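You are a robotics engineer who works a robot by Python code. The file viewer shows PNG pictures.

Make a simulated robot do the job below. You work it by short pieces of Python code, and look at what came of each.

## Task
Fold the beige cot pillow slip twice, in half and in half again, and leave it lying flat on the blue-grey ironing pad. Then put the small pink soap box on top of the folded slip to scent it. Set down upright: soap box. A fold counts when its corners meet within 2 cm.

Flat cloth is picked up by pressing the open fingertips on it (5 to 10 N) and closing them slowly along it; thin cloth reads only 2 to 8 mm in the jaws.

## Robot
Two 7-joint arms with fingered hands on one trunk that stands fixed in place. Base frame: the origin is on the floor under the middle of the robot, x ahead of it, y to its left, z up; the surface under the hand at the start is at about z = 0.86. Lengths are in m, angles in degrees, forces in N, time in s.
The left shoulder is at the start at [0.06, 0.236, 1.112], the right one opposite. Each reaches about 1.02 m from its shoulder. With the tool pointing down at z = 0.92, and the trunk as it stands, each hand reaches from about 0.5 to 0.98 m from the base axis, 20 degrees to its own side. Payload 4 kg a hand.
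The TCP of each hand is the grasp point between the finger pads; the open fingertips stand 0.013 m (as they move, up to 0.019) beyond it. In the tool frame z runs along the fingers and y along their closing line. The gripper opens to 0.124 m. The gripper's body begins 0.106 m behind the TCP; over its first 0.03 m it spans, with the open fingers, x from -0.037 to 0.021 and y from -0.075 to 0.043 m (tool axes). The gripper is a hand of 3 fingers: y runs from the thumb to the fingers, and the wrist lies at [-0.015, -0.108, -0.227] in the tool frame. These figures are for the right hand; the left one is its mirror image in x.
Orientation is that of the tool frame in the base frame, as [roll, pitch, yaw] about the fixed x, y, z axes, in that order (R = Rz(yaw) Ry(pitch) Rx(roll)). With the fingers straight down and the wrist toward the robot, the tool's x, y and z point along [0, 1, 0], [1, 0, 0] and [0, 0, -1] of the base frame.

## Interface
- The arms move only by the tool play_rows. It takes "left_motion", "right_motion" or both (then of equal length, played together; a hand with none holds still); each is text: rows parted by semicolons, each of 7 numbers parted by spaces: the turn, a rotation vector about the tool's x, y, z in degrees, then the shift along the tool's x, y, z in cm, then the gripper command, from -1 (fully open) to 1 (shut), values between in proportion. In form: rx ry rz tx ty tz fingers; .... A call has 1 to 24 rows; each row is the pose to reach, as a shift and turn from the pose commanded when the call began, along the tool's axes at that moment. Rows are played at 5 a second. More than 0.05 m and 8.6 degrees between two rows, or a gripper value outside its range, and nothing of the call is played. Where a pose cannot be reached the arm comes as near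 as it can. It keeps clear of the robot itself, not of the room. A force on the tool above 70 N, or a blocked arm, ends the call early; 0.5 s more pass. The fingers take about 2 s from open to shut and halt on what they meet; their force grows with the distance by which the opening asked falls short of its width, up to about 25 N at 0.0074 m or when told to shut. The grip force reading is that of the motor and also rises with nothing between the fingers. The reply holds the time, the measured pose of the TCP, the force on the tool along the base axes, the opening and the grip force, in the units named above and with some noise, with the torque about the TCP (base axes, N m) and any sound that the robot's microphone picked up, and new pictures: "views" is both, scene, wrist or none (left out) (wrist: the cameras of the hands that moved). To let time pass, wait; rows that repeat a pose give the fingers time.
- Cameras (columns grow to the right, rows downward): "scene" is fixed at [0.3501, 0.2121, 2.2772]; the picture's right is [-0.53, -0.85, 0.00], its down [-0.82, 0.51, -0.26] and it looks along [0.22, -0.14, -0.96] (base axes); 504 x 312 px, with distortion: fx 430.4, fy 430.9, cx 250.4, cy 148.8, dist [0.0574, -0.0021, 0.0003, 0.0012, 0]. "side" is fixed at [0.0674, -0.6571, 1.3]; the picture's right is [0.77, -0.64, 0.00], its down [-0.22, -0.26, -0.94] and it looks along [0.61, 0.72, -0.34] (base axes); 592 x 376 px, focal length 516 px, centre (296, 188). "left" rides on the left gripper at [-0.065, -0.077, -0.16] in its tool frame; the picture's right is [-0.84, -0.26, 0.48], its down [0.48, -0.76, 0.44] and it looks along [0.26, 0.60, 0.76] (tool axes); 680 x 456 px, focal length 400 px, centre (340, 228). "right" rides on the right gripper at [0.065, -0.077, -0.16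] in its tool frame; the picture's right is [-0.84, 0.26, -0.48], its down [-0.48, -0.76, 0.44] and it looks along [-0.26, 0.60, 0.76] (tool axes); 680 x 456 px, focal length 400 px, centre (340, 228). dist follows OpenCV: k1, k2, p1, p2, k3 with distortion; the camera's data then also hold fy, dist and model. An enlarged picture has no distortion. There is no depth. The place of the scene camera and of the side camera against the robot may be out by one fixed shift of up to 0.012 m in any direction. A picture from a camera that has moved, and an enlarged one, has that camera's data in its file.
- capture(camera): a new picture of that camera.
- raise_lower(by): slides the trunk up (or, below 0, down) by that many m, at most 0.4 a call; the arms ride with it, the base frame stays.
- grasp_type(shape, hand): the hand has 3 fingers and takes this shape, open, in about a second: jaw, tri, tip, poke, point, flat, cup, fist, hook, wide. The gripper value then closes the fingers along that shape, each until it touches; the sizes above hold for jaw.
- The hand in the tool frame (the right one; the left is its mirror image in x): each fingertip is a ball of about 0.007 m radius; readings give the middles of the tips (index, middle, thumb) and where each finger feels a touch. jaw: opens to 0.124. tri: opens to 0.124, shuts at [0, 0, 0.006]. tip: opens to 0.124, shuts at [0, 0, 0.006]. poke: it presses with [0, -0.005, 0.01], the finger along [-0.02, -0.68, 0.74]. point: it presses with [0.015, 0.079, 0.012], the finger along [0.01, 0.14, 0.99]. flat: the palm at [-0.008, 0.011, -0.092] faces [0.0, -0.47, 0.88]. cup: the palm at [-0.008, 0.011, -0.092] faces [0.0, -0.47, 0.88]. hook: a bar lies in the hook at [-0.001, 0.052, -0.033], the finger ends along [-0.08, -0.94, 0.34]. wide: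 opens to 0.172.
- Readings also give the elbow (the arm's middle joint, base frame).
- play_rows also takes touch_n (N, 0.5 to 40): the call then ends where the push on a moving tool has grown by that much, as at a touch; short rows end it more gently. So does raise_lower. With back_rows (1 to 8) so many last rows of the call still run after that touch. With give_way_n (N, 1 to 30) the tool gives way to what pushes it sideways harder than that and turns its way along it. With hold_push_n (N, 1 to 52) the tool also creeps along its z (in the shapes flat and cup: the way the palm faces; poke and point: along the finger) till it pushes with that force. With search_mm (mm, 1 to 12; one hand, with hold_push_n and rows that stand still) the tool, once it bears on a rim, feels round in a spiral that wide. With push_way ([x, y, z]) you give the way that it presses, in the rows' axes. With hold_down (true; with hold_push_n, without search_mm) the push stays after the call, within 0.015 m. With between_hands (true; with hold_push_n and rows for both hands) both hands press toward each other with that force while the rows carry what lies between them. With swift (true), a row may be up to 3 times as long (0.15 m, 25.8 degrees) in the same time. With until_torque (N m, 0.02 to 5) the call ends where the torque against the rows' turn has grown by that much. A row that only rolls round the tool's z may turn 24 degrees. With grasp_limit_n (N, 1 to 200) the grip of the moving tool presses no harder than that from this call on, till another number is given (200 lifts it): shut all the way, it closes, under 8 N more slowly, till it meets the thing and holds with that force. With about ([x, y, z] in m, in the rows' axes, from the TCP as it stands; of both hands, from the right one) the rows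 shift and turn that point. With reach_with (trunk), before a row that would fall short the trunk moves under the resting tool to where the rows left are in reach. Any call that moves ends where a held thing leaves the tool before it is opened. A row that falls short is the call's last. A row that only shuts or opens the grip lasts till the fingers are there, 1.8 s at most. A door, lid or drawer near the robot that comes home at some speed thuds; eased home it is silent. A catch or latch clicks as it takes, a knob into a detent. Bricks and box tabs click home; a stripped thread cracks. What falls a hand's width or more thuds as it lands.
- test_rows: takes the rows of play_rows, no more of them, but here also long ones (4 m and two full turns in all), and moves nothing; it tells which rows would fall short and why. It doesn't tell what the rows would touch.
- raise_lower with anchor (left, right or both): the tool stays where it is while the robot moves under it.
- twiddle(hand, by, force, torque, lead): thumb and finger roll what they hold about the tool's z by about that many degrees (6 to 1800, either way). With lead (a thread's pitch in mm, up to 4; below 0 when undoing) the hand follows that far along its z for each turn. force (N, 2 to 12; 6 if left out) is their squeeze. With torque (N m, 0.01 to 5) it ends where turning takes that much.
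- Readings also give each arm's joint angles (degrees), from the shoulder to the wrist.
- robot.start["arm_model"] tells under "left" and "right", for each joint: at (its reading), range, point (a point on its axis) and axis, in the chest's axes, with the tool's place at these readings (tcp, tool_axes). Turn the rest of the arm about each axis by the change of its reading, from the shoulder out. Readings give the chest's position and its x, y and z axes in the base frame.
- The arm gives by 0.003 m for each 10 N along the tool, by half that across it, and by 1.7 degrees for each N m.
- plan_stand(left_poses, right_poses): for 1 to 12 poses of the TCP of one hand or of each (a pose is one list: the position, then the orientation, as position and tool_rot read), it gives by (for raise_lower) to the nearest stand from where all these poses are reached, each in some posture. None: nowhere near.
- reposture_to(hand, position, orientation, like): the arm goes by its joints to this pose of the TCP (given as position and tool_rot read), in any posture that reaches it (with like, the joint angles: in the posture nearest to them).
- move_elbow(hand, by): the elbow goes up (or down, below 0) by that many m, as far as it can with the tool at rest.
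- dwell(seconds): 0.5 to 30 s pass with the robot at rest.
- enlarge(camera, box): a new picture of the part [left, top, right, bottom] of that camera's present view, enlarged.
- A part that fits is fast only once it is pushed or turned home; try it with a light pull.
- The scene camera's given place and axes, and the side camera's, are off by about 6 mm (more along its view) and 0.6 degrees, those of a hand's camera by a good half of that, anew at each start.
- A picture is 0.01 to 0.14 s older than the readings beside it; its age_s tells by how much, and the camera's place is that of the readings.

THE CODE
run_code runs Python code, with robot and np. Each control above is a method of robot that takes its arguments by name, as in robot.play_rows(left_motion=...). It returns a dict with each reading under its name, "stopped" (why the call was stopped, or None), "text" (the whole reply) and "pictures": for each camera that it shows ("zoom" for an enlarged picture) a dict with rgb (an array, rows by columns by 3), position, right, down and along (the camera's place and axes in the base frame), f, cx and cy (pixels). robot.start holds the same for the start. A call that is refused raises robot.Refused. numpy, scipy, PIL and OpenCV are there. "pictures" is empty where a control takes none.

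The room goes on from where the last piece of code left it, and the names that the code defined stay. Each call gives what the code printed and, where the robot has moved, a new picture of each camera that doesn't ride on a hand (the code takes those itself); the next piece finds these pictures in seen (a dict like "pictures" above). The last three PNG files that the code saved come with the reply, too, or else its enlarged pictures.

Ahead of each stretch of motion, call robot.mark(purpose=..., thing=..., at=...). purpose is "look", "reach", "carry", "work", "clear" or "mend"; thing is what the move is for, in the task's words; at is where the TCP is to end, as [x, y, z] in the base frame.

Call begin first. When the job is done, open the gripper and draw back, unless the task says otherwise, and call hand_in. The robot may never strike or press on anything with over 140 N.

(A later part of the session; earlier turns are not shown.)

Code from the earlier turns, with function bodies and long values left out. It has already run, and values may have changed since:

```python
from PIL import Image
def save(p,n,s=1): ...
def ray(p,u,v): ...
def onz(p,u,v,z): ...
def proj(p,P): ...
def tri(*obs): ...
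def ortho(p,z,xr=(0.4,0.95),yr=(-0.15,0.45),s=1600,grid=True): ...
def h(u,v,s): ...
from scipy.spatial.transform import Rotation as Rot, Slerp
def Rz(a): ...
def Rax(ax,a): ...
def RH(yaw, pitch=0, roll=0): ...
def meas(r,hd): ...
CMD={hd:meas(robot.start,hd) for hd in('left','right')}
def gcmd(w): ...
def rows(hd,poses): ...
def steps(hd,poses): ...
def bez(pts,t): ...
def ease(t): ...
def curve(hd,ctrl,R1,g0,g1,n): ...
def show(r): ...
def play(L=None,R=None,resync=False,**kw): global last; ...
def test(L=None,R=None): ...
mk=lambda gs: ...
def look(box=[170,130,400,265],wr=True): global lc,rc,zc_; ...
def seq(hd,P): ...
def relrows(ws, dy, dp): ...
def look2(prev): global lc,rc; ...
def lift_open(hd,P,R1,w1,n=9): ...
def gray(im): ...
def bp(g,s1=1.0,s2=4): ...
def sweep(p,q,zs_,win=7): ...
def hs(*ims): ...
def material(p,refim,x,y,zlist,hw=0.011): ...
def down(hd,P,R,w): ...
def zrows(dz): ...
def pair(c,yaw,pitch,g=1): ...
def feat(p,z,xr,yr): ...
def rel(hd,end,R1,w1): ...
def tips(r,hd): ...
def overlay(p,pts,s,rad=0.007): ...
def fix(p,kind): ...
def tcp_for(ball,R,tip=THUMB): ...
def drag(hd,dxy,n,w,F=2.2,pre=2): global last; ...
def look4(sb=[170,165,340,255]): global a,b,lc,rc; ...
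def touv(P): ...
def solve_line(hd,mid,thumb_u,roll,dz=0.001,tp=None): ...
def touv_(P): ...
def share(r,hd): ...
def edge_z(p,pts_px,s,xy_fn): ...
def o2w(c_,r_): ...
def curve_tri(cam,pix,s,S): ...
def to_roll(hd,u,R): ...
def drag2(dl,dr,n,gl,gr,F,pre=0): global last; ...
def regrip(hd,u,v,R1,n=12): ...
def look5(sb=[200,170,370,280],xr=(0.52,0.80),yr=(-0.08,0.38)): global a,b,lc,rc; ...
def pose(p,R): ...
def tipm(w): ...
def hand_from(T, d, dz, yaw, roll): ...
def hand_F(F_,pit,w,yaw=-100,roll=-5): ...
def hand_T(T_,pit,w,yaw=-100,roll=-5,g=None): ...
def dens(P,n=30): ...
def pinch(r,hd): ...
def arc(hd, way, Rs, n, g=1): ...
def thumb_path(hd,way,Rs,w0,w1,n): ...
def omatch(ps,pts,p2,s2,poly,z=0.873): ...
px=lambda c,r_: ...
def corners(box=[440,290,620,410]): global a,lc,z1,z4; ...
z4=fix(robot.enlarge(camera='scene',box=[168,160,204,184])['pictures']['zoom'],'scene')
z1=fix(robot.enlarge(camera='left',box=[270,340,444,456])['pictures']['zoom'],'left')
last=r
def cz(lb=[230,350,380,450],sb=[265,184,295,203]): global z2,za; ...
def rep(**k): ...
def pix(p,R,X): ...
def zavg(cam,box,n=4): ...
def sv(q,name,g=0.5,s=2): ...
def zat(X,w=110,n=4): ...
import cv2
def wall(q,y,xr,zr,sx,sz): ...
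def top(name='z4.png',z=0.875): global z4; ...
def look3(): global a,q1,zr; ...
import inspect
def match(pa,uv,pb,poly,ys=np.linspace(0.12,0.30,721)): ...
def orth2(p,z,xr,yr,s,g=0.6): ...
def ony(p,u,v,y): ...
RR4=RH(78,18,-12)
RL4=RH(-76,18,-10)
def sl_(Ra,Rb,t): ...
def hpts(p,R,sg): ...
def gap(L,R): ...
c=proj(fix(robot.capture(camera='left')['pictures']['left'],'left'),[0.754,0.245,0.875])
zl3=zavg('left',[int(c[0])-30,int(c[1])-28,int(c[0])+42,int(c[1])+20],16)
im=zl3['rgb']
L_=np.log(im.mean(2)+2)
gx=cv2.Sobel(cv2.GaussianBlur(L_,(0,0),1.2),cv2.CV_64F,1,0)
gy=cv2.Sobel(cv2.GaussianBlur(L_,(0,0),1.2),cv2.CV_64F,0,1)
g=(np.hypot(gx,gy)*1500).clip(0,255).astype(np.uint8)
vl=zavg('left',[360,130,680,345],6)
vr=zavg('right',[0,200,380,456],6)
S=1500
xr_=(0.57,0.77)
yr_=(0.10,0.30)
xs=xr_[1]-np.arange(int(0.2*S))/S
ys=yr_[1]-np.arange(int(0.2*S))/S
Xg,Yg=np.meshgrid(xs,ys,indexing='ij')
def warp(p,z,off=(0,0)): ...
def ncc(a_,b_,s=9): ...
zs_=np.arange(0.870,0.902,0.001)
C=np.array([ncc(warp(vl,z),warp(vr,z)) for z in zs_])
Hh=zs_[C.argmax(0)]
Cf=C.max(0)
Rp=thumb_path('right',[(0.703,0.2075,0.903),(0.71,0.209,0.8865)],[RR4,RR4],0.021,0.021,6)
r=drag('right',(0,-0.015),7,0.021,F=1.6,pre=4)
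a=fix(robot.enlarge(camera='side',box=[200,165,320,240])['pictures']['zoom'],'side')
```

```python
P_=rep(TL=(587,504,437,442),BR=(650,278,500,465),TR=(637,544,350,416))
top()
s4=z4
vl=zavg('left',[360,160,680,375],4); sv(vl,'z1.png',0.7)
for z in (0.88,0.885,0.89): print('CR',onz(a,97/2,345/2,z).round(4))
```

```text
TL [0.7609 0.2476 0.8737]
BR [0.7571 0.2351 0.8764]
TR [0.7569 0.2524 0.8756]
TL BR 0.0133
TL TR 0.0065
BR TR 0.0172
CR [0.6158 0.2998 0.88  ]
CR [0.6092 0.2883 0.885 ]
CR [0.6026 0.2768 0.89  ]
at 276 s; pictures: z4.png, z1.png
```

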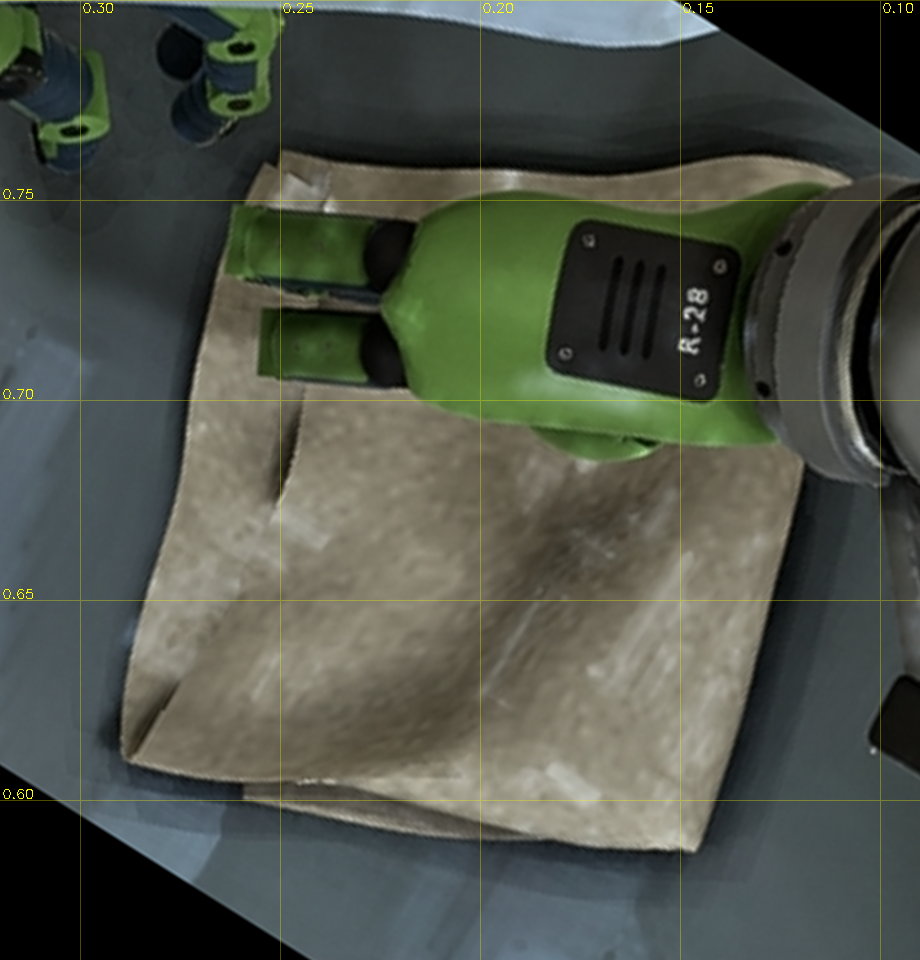

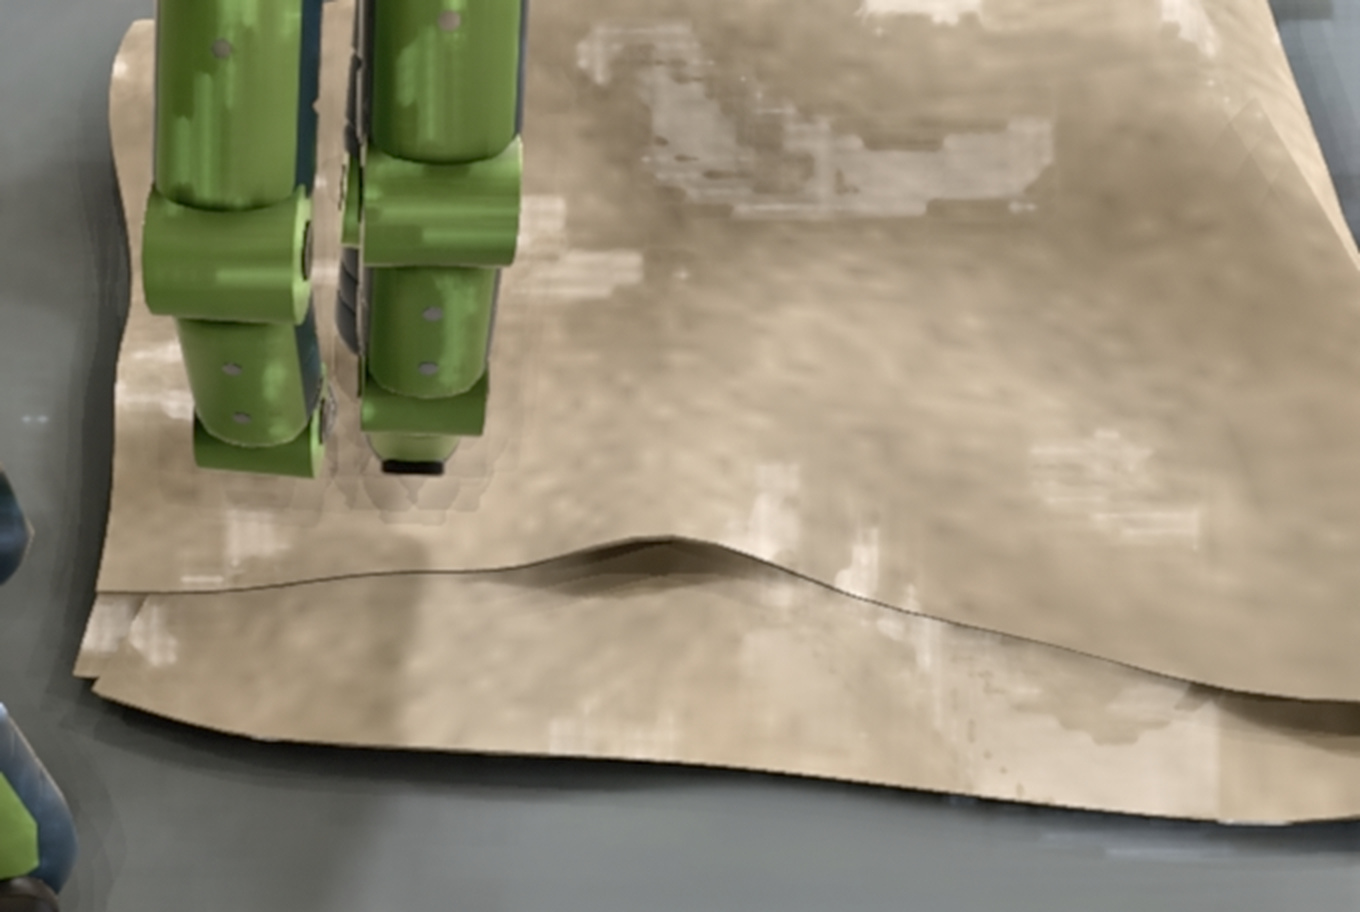

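```python
sb=zavg('side',[400,240,520,346],4); sv(sb,'a.png',0.9)
tb_=zavg('scene',[280,60,400,150],4); tb_['rgb']=tb_['rgb'].astype(np.uint8)
cB=np.array([0.661,-0.304]); ya=np.radians(4.9); u_=np.array([np.cos(ya),np.sin(ya)]); v_=np.array([-np.sin(ya),np.cos(ya)])
BX=np.array([[*(cB+i*0.0445*u_+j*0.0155*v_),z] for z in (0.86,0.92) for i,j in ((-1,-1),(1,-1),(1,1),(-1,1))])
def drawbox(p,name,BX):
    im=np.array(Image.fromarray(np.clip(p['rgb'],0,255).astype(np.uint8)).resize((p['rgb'].shape[1]*2,p['rgb'].shape[0]*2),Image.LANCZOS)); U=(proj(p,BX)*2).astype(int)
    for i,j in [(0,1),(1,2),(2,3),(3,0),(4,5),(5,6),(6,7),(7,4),(0,4),(1,5),(2,6),(3,7)]: cv2.line(im,tuple(map(int,U[i])),tuple(map(int,U[j])),(0,255,255),1)
    Image.fromarray(im).save(name)
drawbox(sb,'a.png',BX); drawbox(tb_,'b.png',BX)
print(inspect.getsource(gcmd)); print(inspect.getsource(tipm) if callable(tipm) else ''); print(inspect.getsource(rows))
```

```text
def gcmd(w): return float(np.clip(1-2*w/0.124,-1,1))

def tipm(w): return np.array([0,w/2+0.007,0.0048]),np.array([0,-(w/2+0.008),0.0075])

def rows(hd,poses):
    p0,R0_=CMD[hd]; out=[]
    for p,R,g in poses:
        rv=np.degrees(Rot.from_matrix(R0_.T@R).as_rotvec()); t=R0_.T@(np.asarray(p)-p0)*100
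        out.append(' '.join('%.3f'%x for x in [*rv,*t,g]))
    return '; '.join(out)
at 276 s; pictures: a.png, b.png
```

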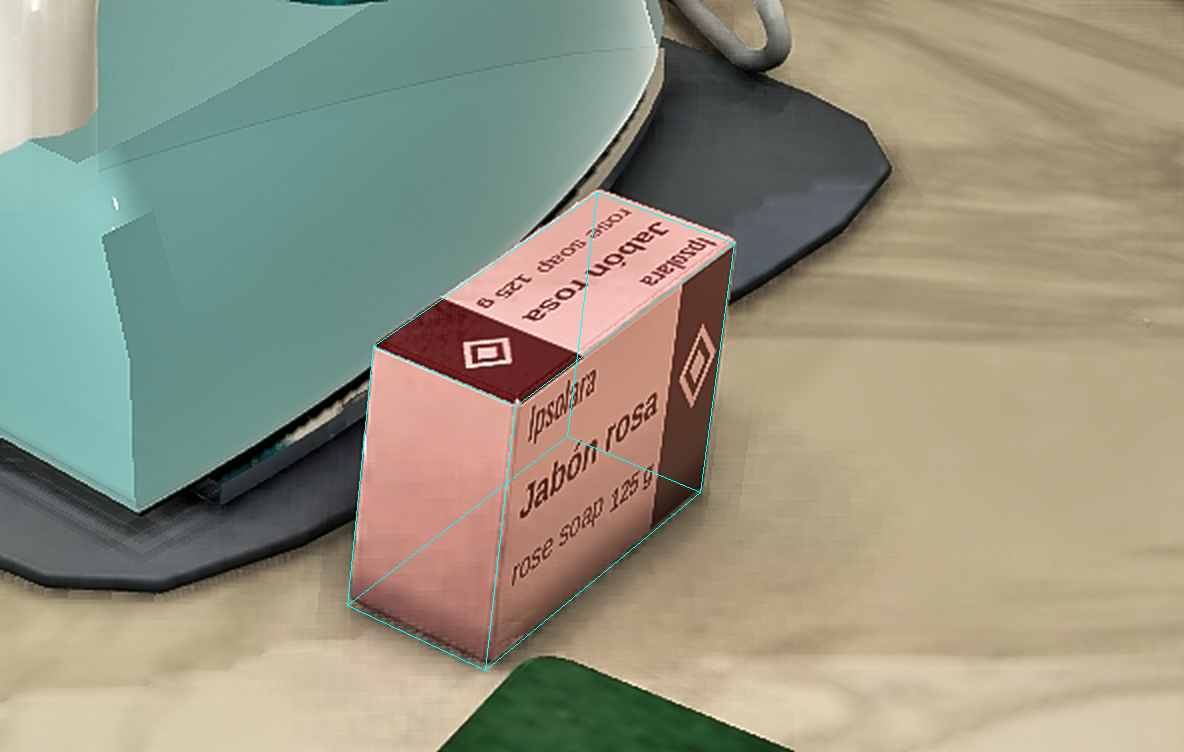

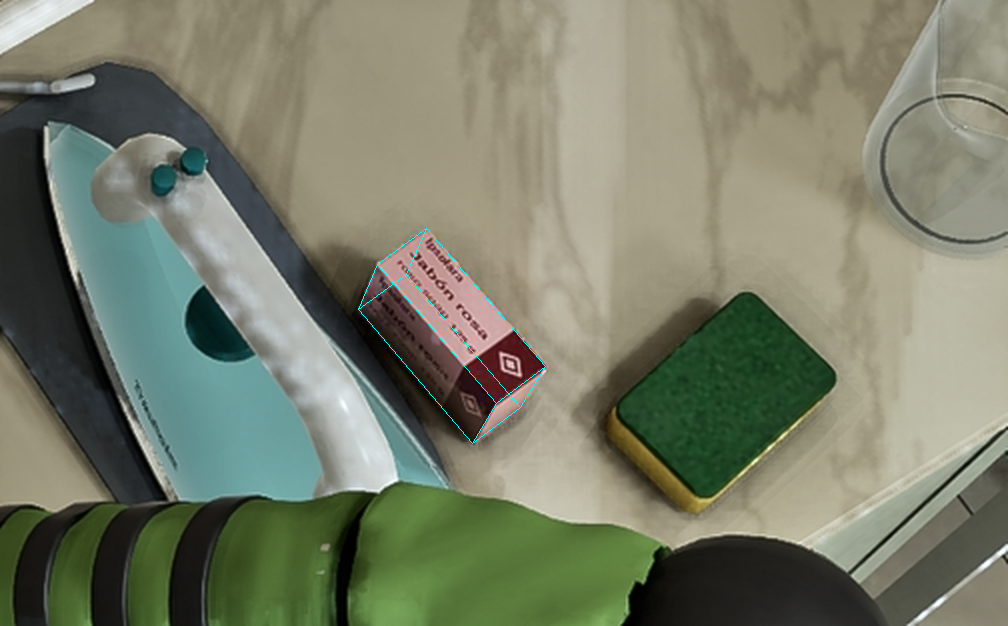

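```python
def arc(hd,ctrl,R1,g0,g1,n,rs=(0.05,0.85),gs_=(0.15,0.8),ez=None):
    p0,R0_=CMD[hd]; ts=np.linspace(0,1,400); P=np.array([bez([p0]+[np.array(c,float) for c in ctrl],t) for t in ts])
    s=np.r_[0,np.cumsum(np.linalg.norm(np.diff(P,axis=0),axis=1))]; s/=s[-1]
    sl=Slerp([0,1],Rot.from_matrix([R0_,R1])); out=[]
    for i in range(1,n+1):
        e=(ez or ease)(i/n); p=np.array([np.interp(e,s,P[:,k]) for k in range(3)])
        fr=float(np.clip((e-rs[0])/(rs[1]-rs[0]),0,1)); fg=float(np.clip((e-gs_[0])/(gs_[1]-gs_[0]),0,1))
        out.append((p,sl(fr).as_matrix(),g0+(g1-g0)*fg))
    return out
RB=RH(5,0,0)
CMD['right']=meas(last,'right')
Rp=arc('right',[(0.708,0.207,1.0),(0.675,0.10,1.09),(0.66,-0.315,1.15),(0.661,-0.304,0.965)],RB,gcmd(0.021),-1,24,rs=(0.04,0.8))
for p,R_,g in Rp: print(p.round(3),round(g,2))
print(gap([(*CMD['left'],0)]*24,Rp)[:10]); test(R=Rp)
```

```text
[0.709 0.207 0.909] 0.66
[0.708 0.203 0.927] 0.66
[0.706 0.195 0.947] 0.66
[0.703 0.182 0.967] 0.66
[0.7   0.165 0.986] 0.64
[0.697 0.143 1.004] 0.53
[0.693 0.118 1.02 ] 0.41
[0.69  0.091 1.034] 0.29
[0.686 0.061 1.046] 0.16
[0.683 0.029 1.056] 0.03
[ 0.68  -0.003  1.064] -0.1
[ 0.677 -0.037  1.071] -0.23
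[ 0.674 -0.07   1.075] -0.37
[ 0.672 -0.104  1.077] -0.5
[ 0.67  -0.137  1.078] -0.63
[ 0.668 -0.169  1.075] -0.75
[ 0.666 -0.2    1.07 ] -0.88
[ 0.664 -0.229  1.062] -0.99
[ 0.663 -0.254  1.051] -1.0
[ 0.662 -0.276  1.036] -1.0
[ 0.661 -0.291  1.018] -1.0
[ 0.661 -0.3    0.998] -1.0
[ 0.661 -0.304  0.98 ] -1.0
[ 0.661 -0.304  0.965] -1.0
[0.06, 0.063, 0.069, 0.078, 0.093, 0.115, 0.141, 0.17, 0.201, 0.233]
R steps [0.034 5.309]
every row is in reach
right fingertips at the last pose, as now bent (base frame): [[0.678, -0.294, 0.959], [0.68, -0.311, 0.959], [0.643, -0.305, 0.956]]
at 276 s; pictures: scene, side
```

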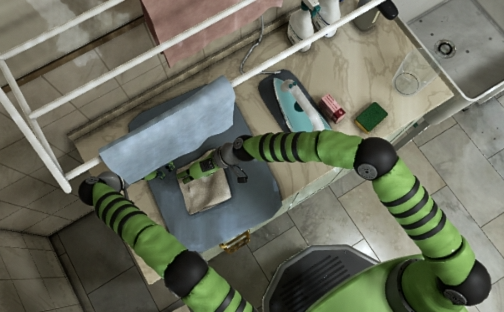

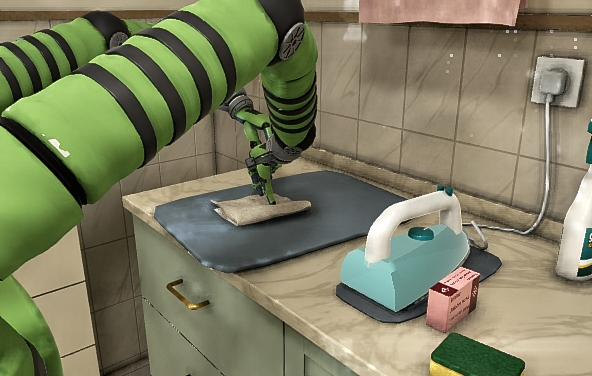

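```python
robot.mark(purpose='reach',thing='small pink soap box',at=[0.661,-0.304,0.90])
r=play(R=Rp)
rcq=fix(robot.capture(camera='right')['pictures']['right'],'right'); drawbox(rcq,'r.png',BX)
cz([325,275,445,355],[262,180,298,203])
```

```text
t 282.4 stopped None
left position=[0.7569, 0.283, 0.9261] tool_rot=[162.2, 9.9, 14.0] contact_force=[-0.4, 0.4, -0.7] torque=[0.0, 0.0, 0.03] width=0.0189 grasp_force=0.1 elbow=[0.4276, 0.3367, 1.2302] joint angles=[5.4, 63.4, -30.3, 49.1, -118.3, -86.7, 72.9] fingertips=[[-0.0093, 0.0155, 0.0051], [0.0092, 0.0173, 0.0046], [0.0009, -0.0167, 0.0078]]
right position=[0.66, -0.3032, 0.9632] tool_rot=[180.0, 0.1, 94.7] contact_force=[0.2, -0.3, 0.2] torque=[-0.02, -0.01, -0.01] width=0.1175 grasp_force=0.1 elbow=[0.2768, -0.2782, 1.4457] joint angles=[-24.5, 30.6, -39.8, 110.0, -122.8, -10.2, 110.5] fingertips=[[0.0078, 0.0676, 0.0054], [-0.0083, 0.0682, 0.005], [0.0001, -0.0687, 0.0021]]
{"right joints allow a turn about the tool's z of": [50.0, -330.0]}
at 285 s; pictures: scene, side, r.png, z2.png, a.png
```

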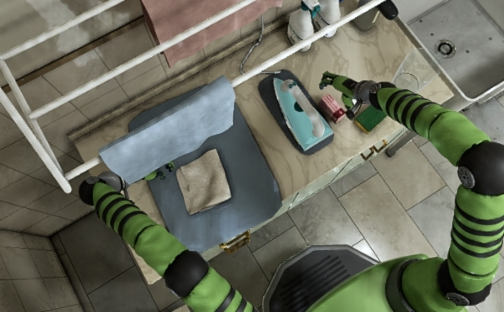

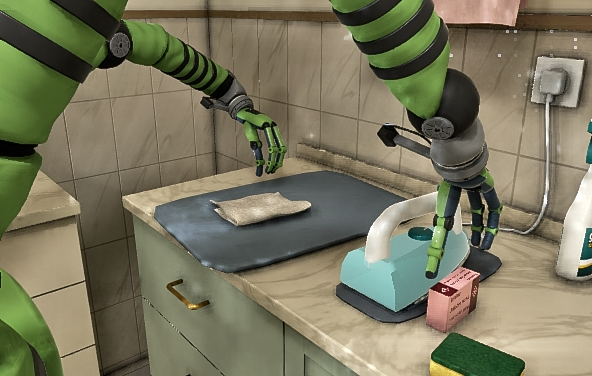

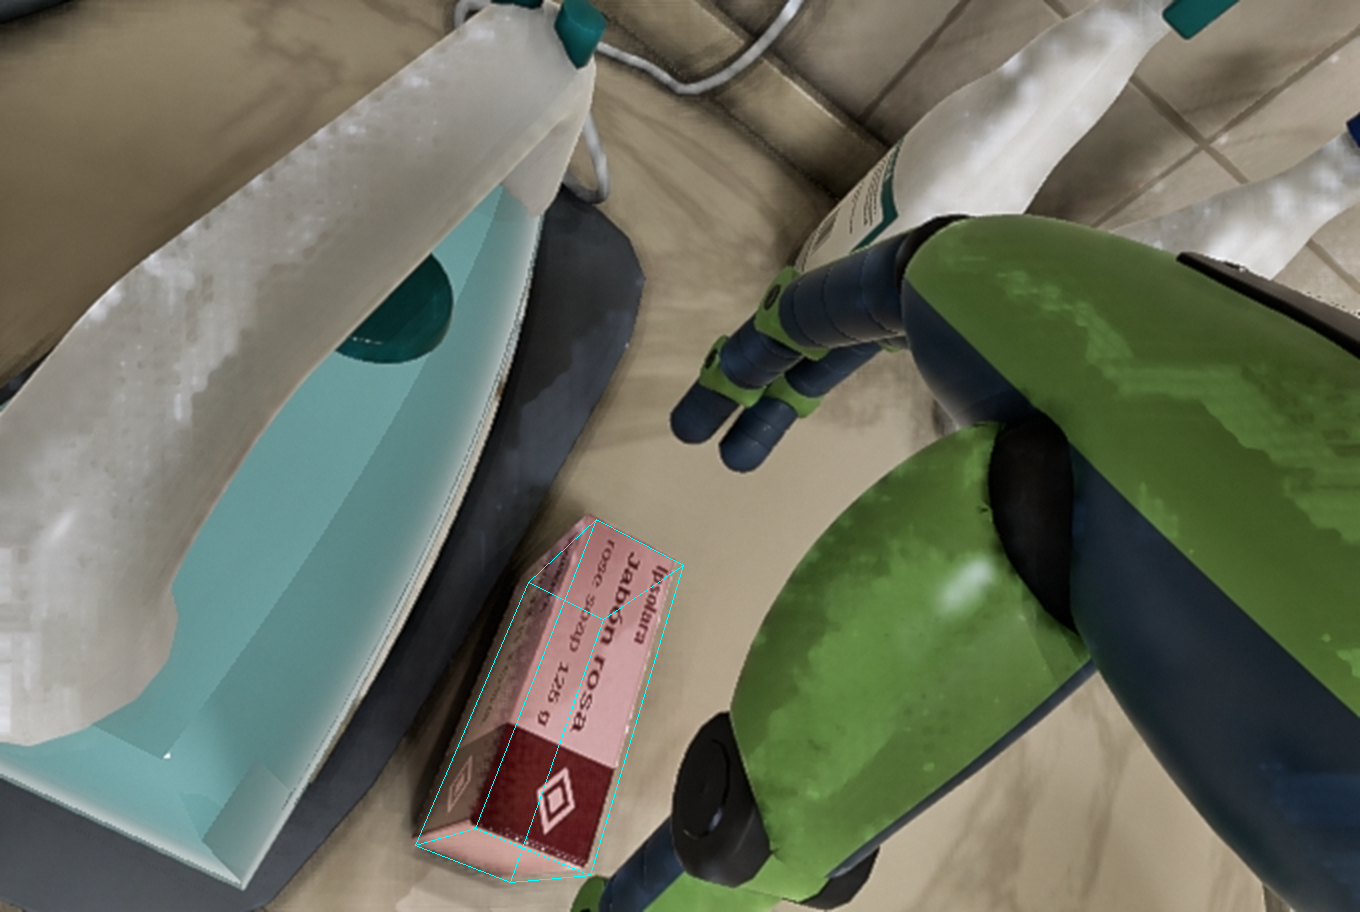

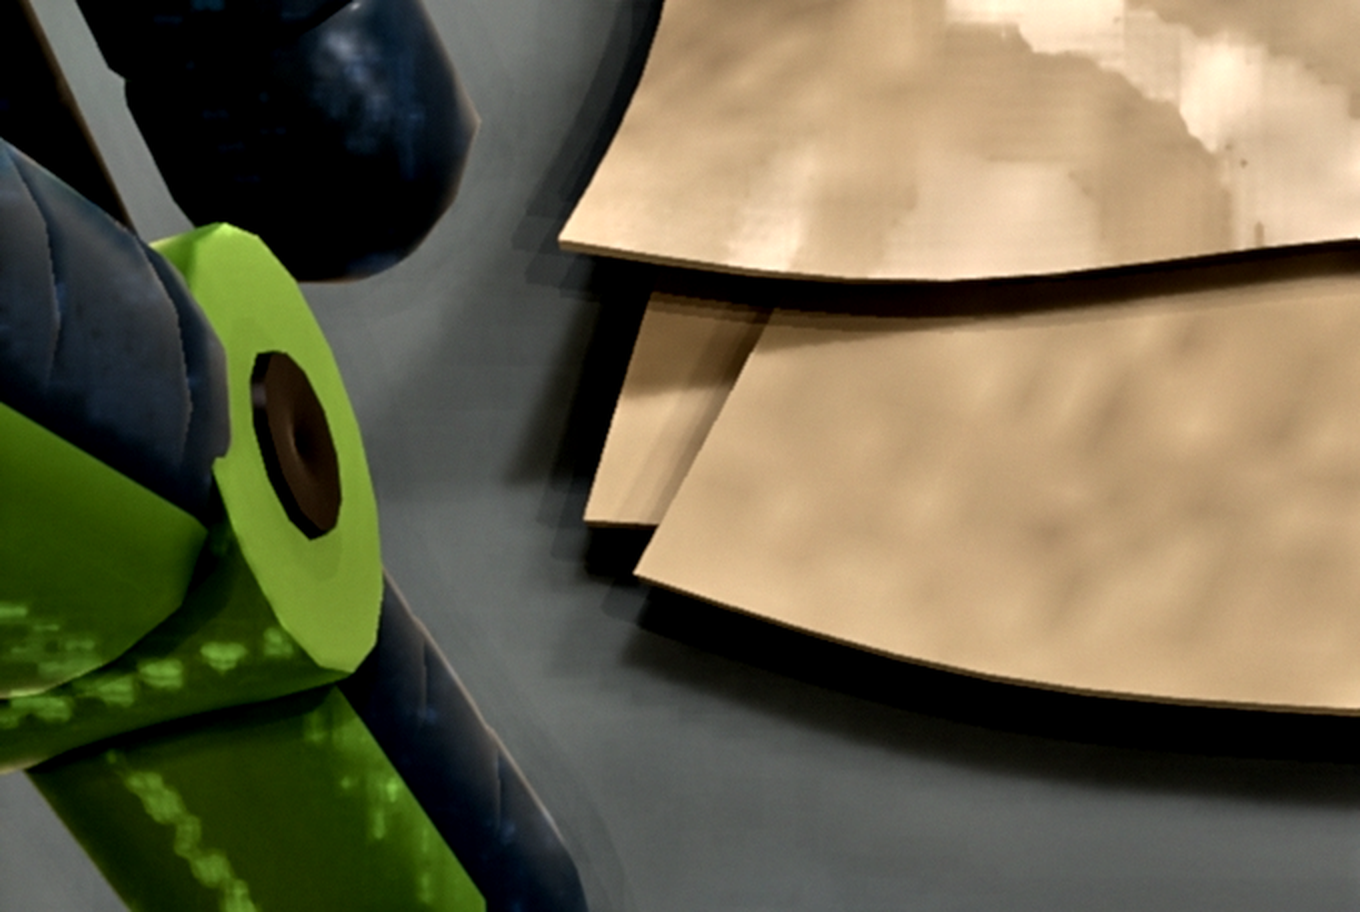

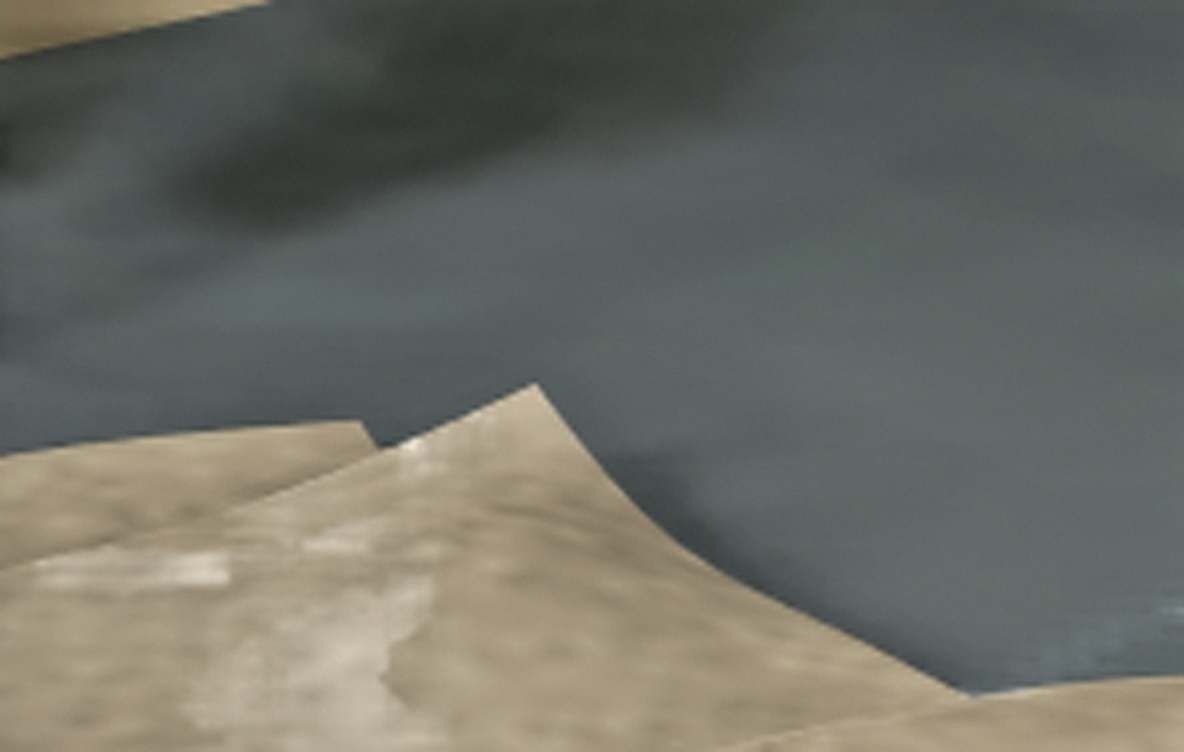

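```python
P_=rep(TL=(585,520,0.8737),BR=(560,241,536,382),TR=(635,573,360,421))
print([onz(rcq,u/2,v/2,0.92).round(4) for u,v in ((588,516),(679,562),(587,868),(471,823))])
top()
a=fix(robot.enlarge(camera='side',box=[200,165,320,240])['pictures']['zoom'],'side'); save(a,'a2.png',2)
vl=zavg('left',[360,130,680,345],4); sv(vl,'z1.png',0.9)
```

```text
TL [0.7603 0.248  0.8737]
BR [0.7603 0.2351 0.882 ]
TR [0.7573 0.2523 0.8749]
TL BR 0.0153
TL TR 0.0054
BR TR 0.0188
[array([ 0.7033, -0.2819,  0.92  ]), array([ 0.7069, -0.3138,  0.92  ]), array([ 0.619 , -0.3216,  0.92  ]), array([ 0.616 , -0.2908,  0.92  ])]
at 286 s; pictures: z4.png, a2.png, z1.png
```

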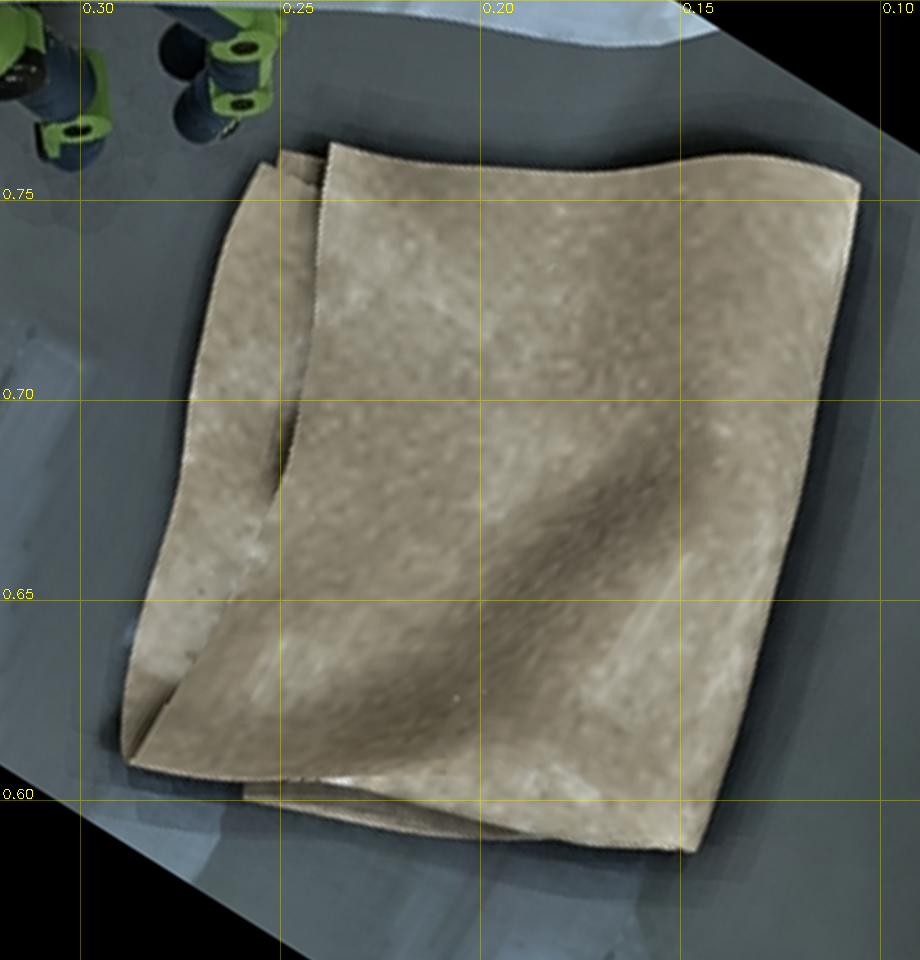

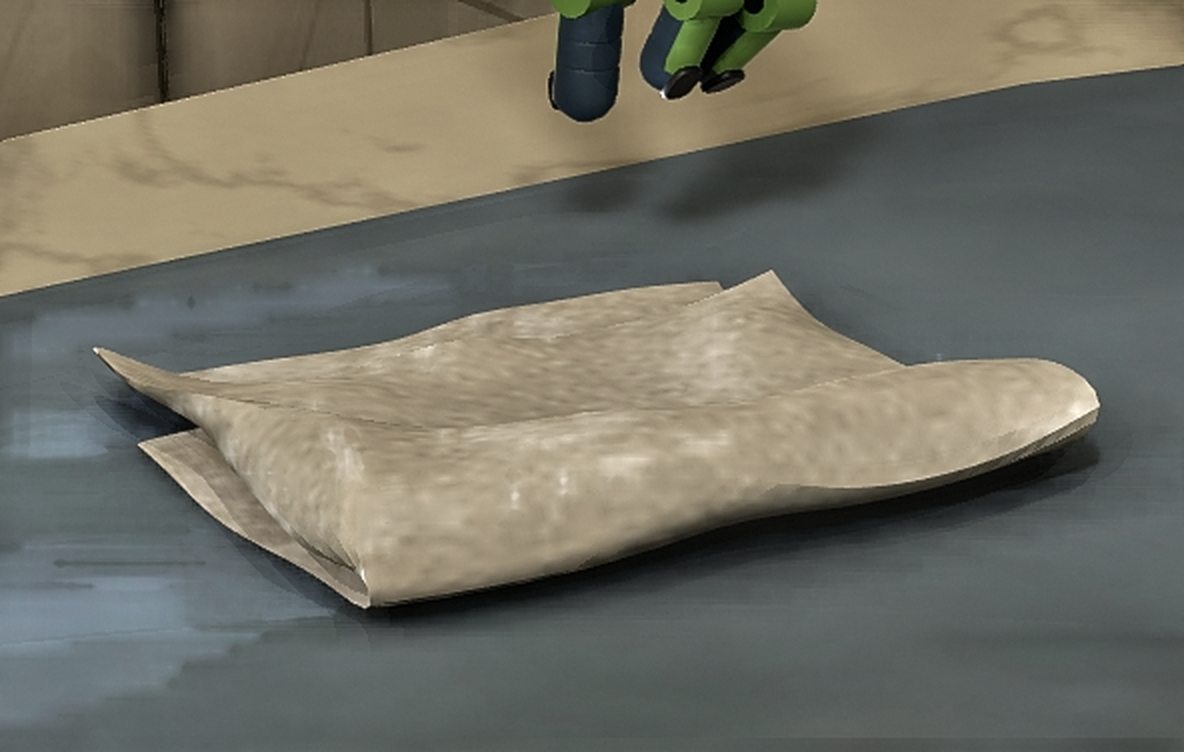

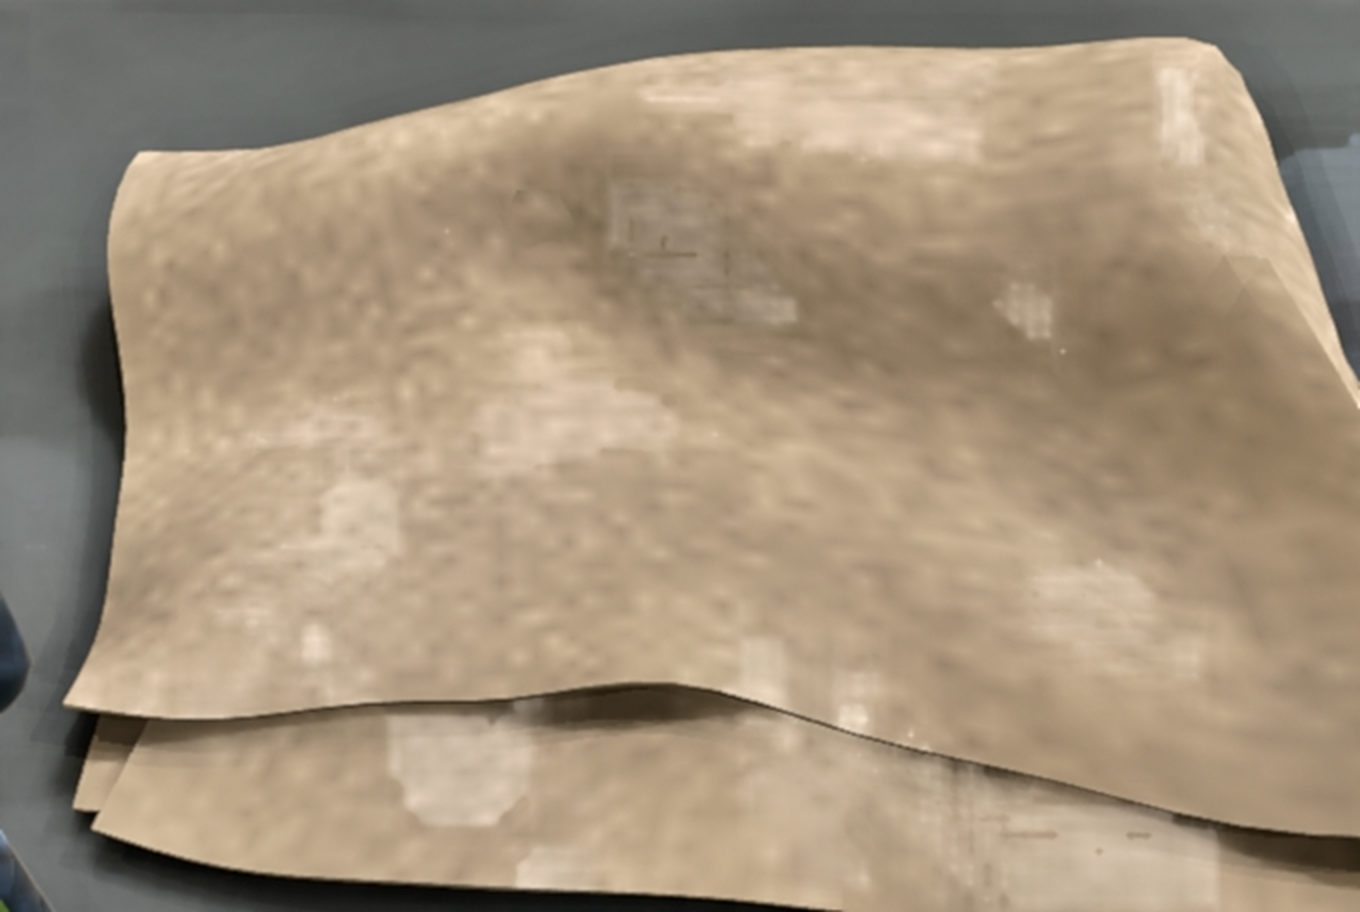

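```python
CMD['left']=meas(last,'left'); CMD['right']=meas(last,'right')
RB=RH(5.3,0,0)
Lp=thumb_path('left',[(0.742,0.270,0.901),(0.738,0.258,0.8845)],[RL4,RL4],0.019,0.019,8)
Rp=arc('right',[(0.6613,-0.3022,0.94),(0.6613,-0.3022,0.898)],RB,-1,-1,8)
print(Lp[-1][0]+RL4@tipm(0.019)[1],steps('left',Lp),steps('right',Rp))
robot.mark(purpose='reach',thing='overhanging corner of the pillow slip, and the soap box',at=[float(x) for x in Lp[-1][0]])
r=play(L=Lp,R=Rp); print(tips(r,'left').round(4))
zl4=zavg('left',[290,290,470,410],2); sv(zl4,'z1.png',0.8)
```

```text
[0.738  0.258  0.8845] [0.009 0.069] [0.01  0.117]
t 288.2 stopped None
left position=[0.7417, 0.2462, 0.8974] tool_rot=[161.6, 10.3, 14.0] contact_force=[0.6, 0.0, -0.4] torque=[-0.03, -0.02, -0.05] width=0.0189 grasp_force=0.0 elbow=[0.4264, 0.3214, 1.2432] joint angles=[2.1, 62.5, -29.7, 58.1, -117.0, -81.3, 68.5] fingertips=[[-0.0093, 0.0155, 0.0051], [0.0092, 0.0173, 0.0046], [0.0009, -0.0167, 0.0078]]
right position=[0.675, -0.3038, 0.9187] tool_rot=[176.8, 0.8, 95.9] contact_force=[5.6, 4.4, 15.8] torque=[0.02, -1.42, 0.36] width=0.1176 grasp_force=0.1 elbow=[0.2952, -0.3744, 1.4038] joint angles=[7.6, 30.5, -1.8, 110.5, -120.7, 6.2, 96.6] fingertips=[[0.0089, 0.0684, 0.0051], [-0.0081, 0.0819, 0.0022], [0.0001, -0.0687, 0.0021]]
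{'right_touch': [[0.0031, 0.0693, 0.0046], [-0.0087, 0.0825, 0.0078], None], "left joints allow a turn about the tool's z of": [30.0, -110.0], "right joints allow a turn about the tool's z of": [210.0, -330.0]}
[[0.7368 0.2282 0.8991]
 [0.755  0.2311 0.8968]
 [0.7371 0.2589 0.8848]]
at 289 s; pictures: scene, side, z1.png
```

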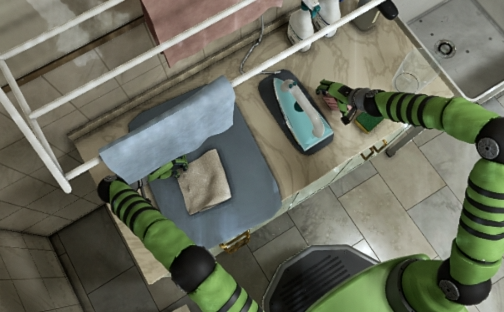

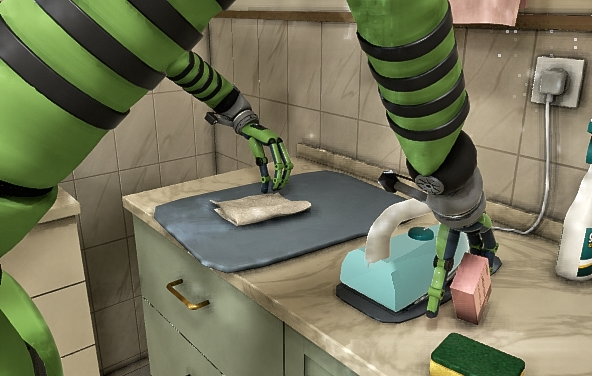

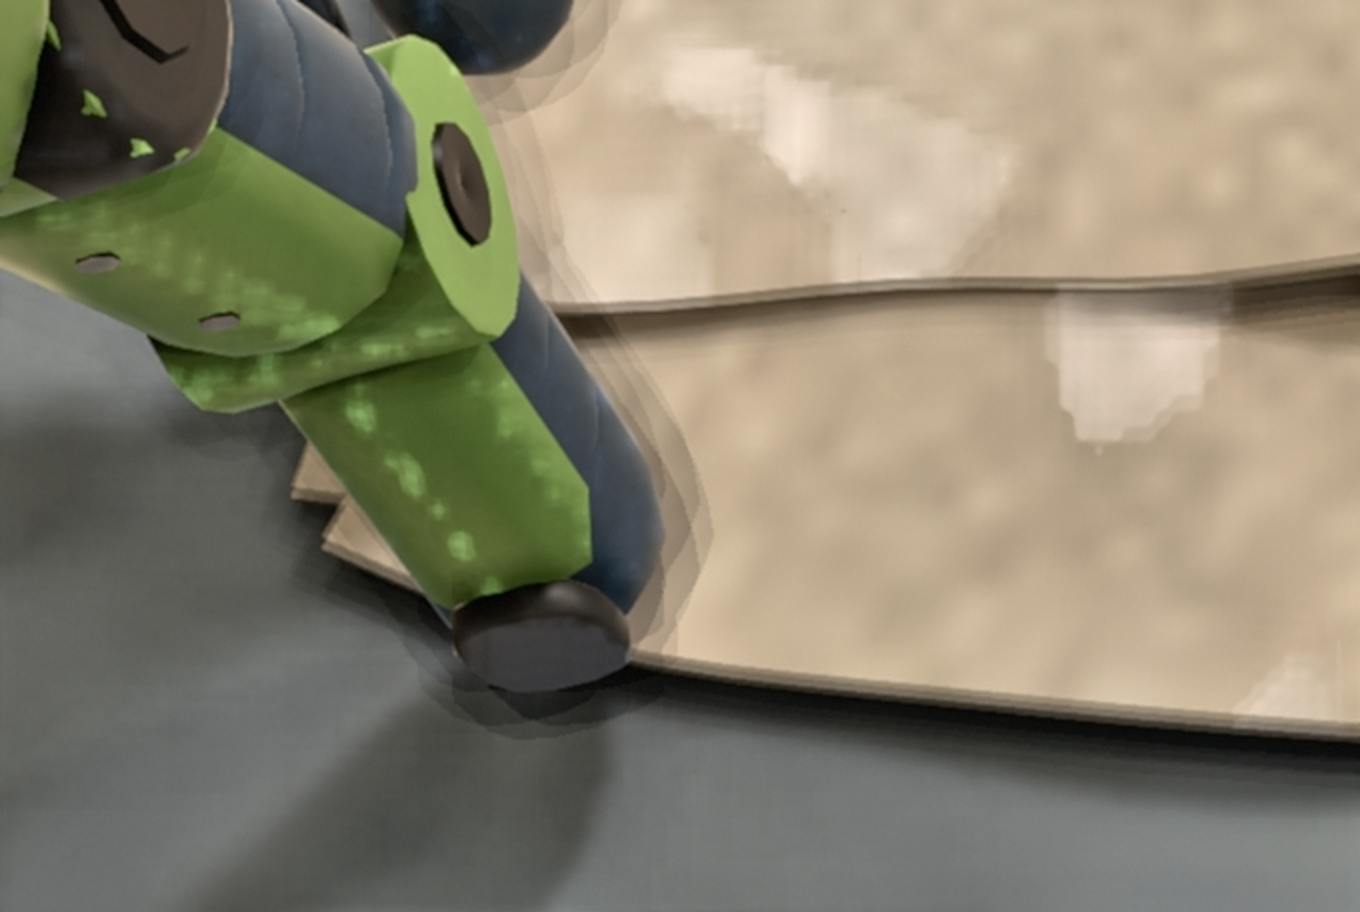

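```python
print(last['text'])
r_=robot.capture(camera='right'); rcq=fix(r_['pictures']['right'],'right'); drawbox(rcq,'r.png',BX); print(r_['text'])
sb=zavg('side',[400,225,540,345],2); drawbox(sb,'a.png',BX)
tb_=zavg('scene',[290,60,390,140],2); drawbox(tb_,'b.png',BX)
```

```text
time_s: 288.2
left_position: [0.7417, 0.2462, 0.8974]
left_tool_rot: [161.6, 10.3, 14.0]
left_contact_force: [0.6, 0.0, -0.4]
left_torque: [-0.03, -0.02, -0.05]
left_width: 0.0189
left_grasp_force: 0.0
left_shape: jaw
left_fingertips: [[-0.0093, 0.0155, 0.0051], [0.0092, 0.0173, 0.0046], [0.0009, -0.0167, 0.0078]]
left_joint angles: [2.1, 62.5, -29.7, 58.1, -117.0, -81.3, 68.5]
left_elbow: [0.4264, 0.3214, 1.2432]
right_position: [0.675, -0.3038, 0.9187]
right_tool_rot: [176.8, 0.8, 95.9]
right_contact_force: [5.6, 4.4, 15.8]
right_torque: [0.02, -1.42, 0.36]
right_width: 0.1176
right_grasp_force: 0.1
right_shape: jaw
right_fingertips: [[0.0089, 0.0684, 0.0051], [-0.0081, 0.0819, 0.0022], [0.0001, -0.0687, 0.0021]]
right_touch: [[0.0031, 0.0693, 0.0046], [-0.0087, 0.0825, 0.0078], -]
right_joint angles: [7.6, 30.5, -1.8, 110.5, -120.7, 6.2, 96.6]
right_elbow: [0.2952, -0.3744, 1.4038]
left joints allow a turn about the tool's z of: [30.0, -110.0]
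right joints allow a turn about the tool's z of: [210.0, -330.0]
trunk travel left (down, up): [-0.474, 0.116]
chest position: [0.0031, 0.0004, 1.1113]
chest axes: [[1.0, 0.0004, -0.0021], [-0.0004, 1.0, -0.0009], [0.0021, 0.0009, 1.0]]
taken
at 289 s; pictures: r.png, a.png, b.png
```

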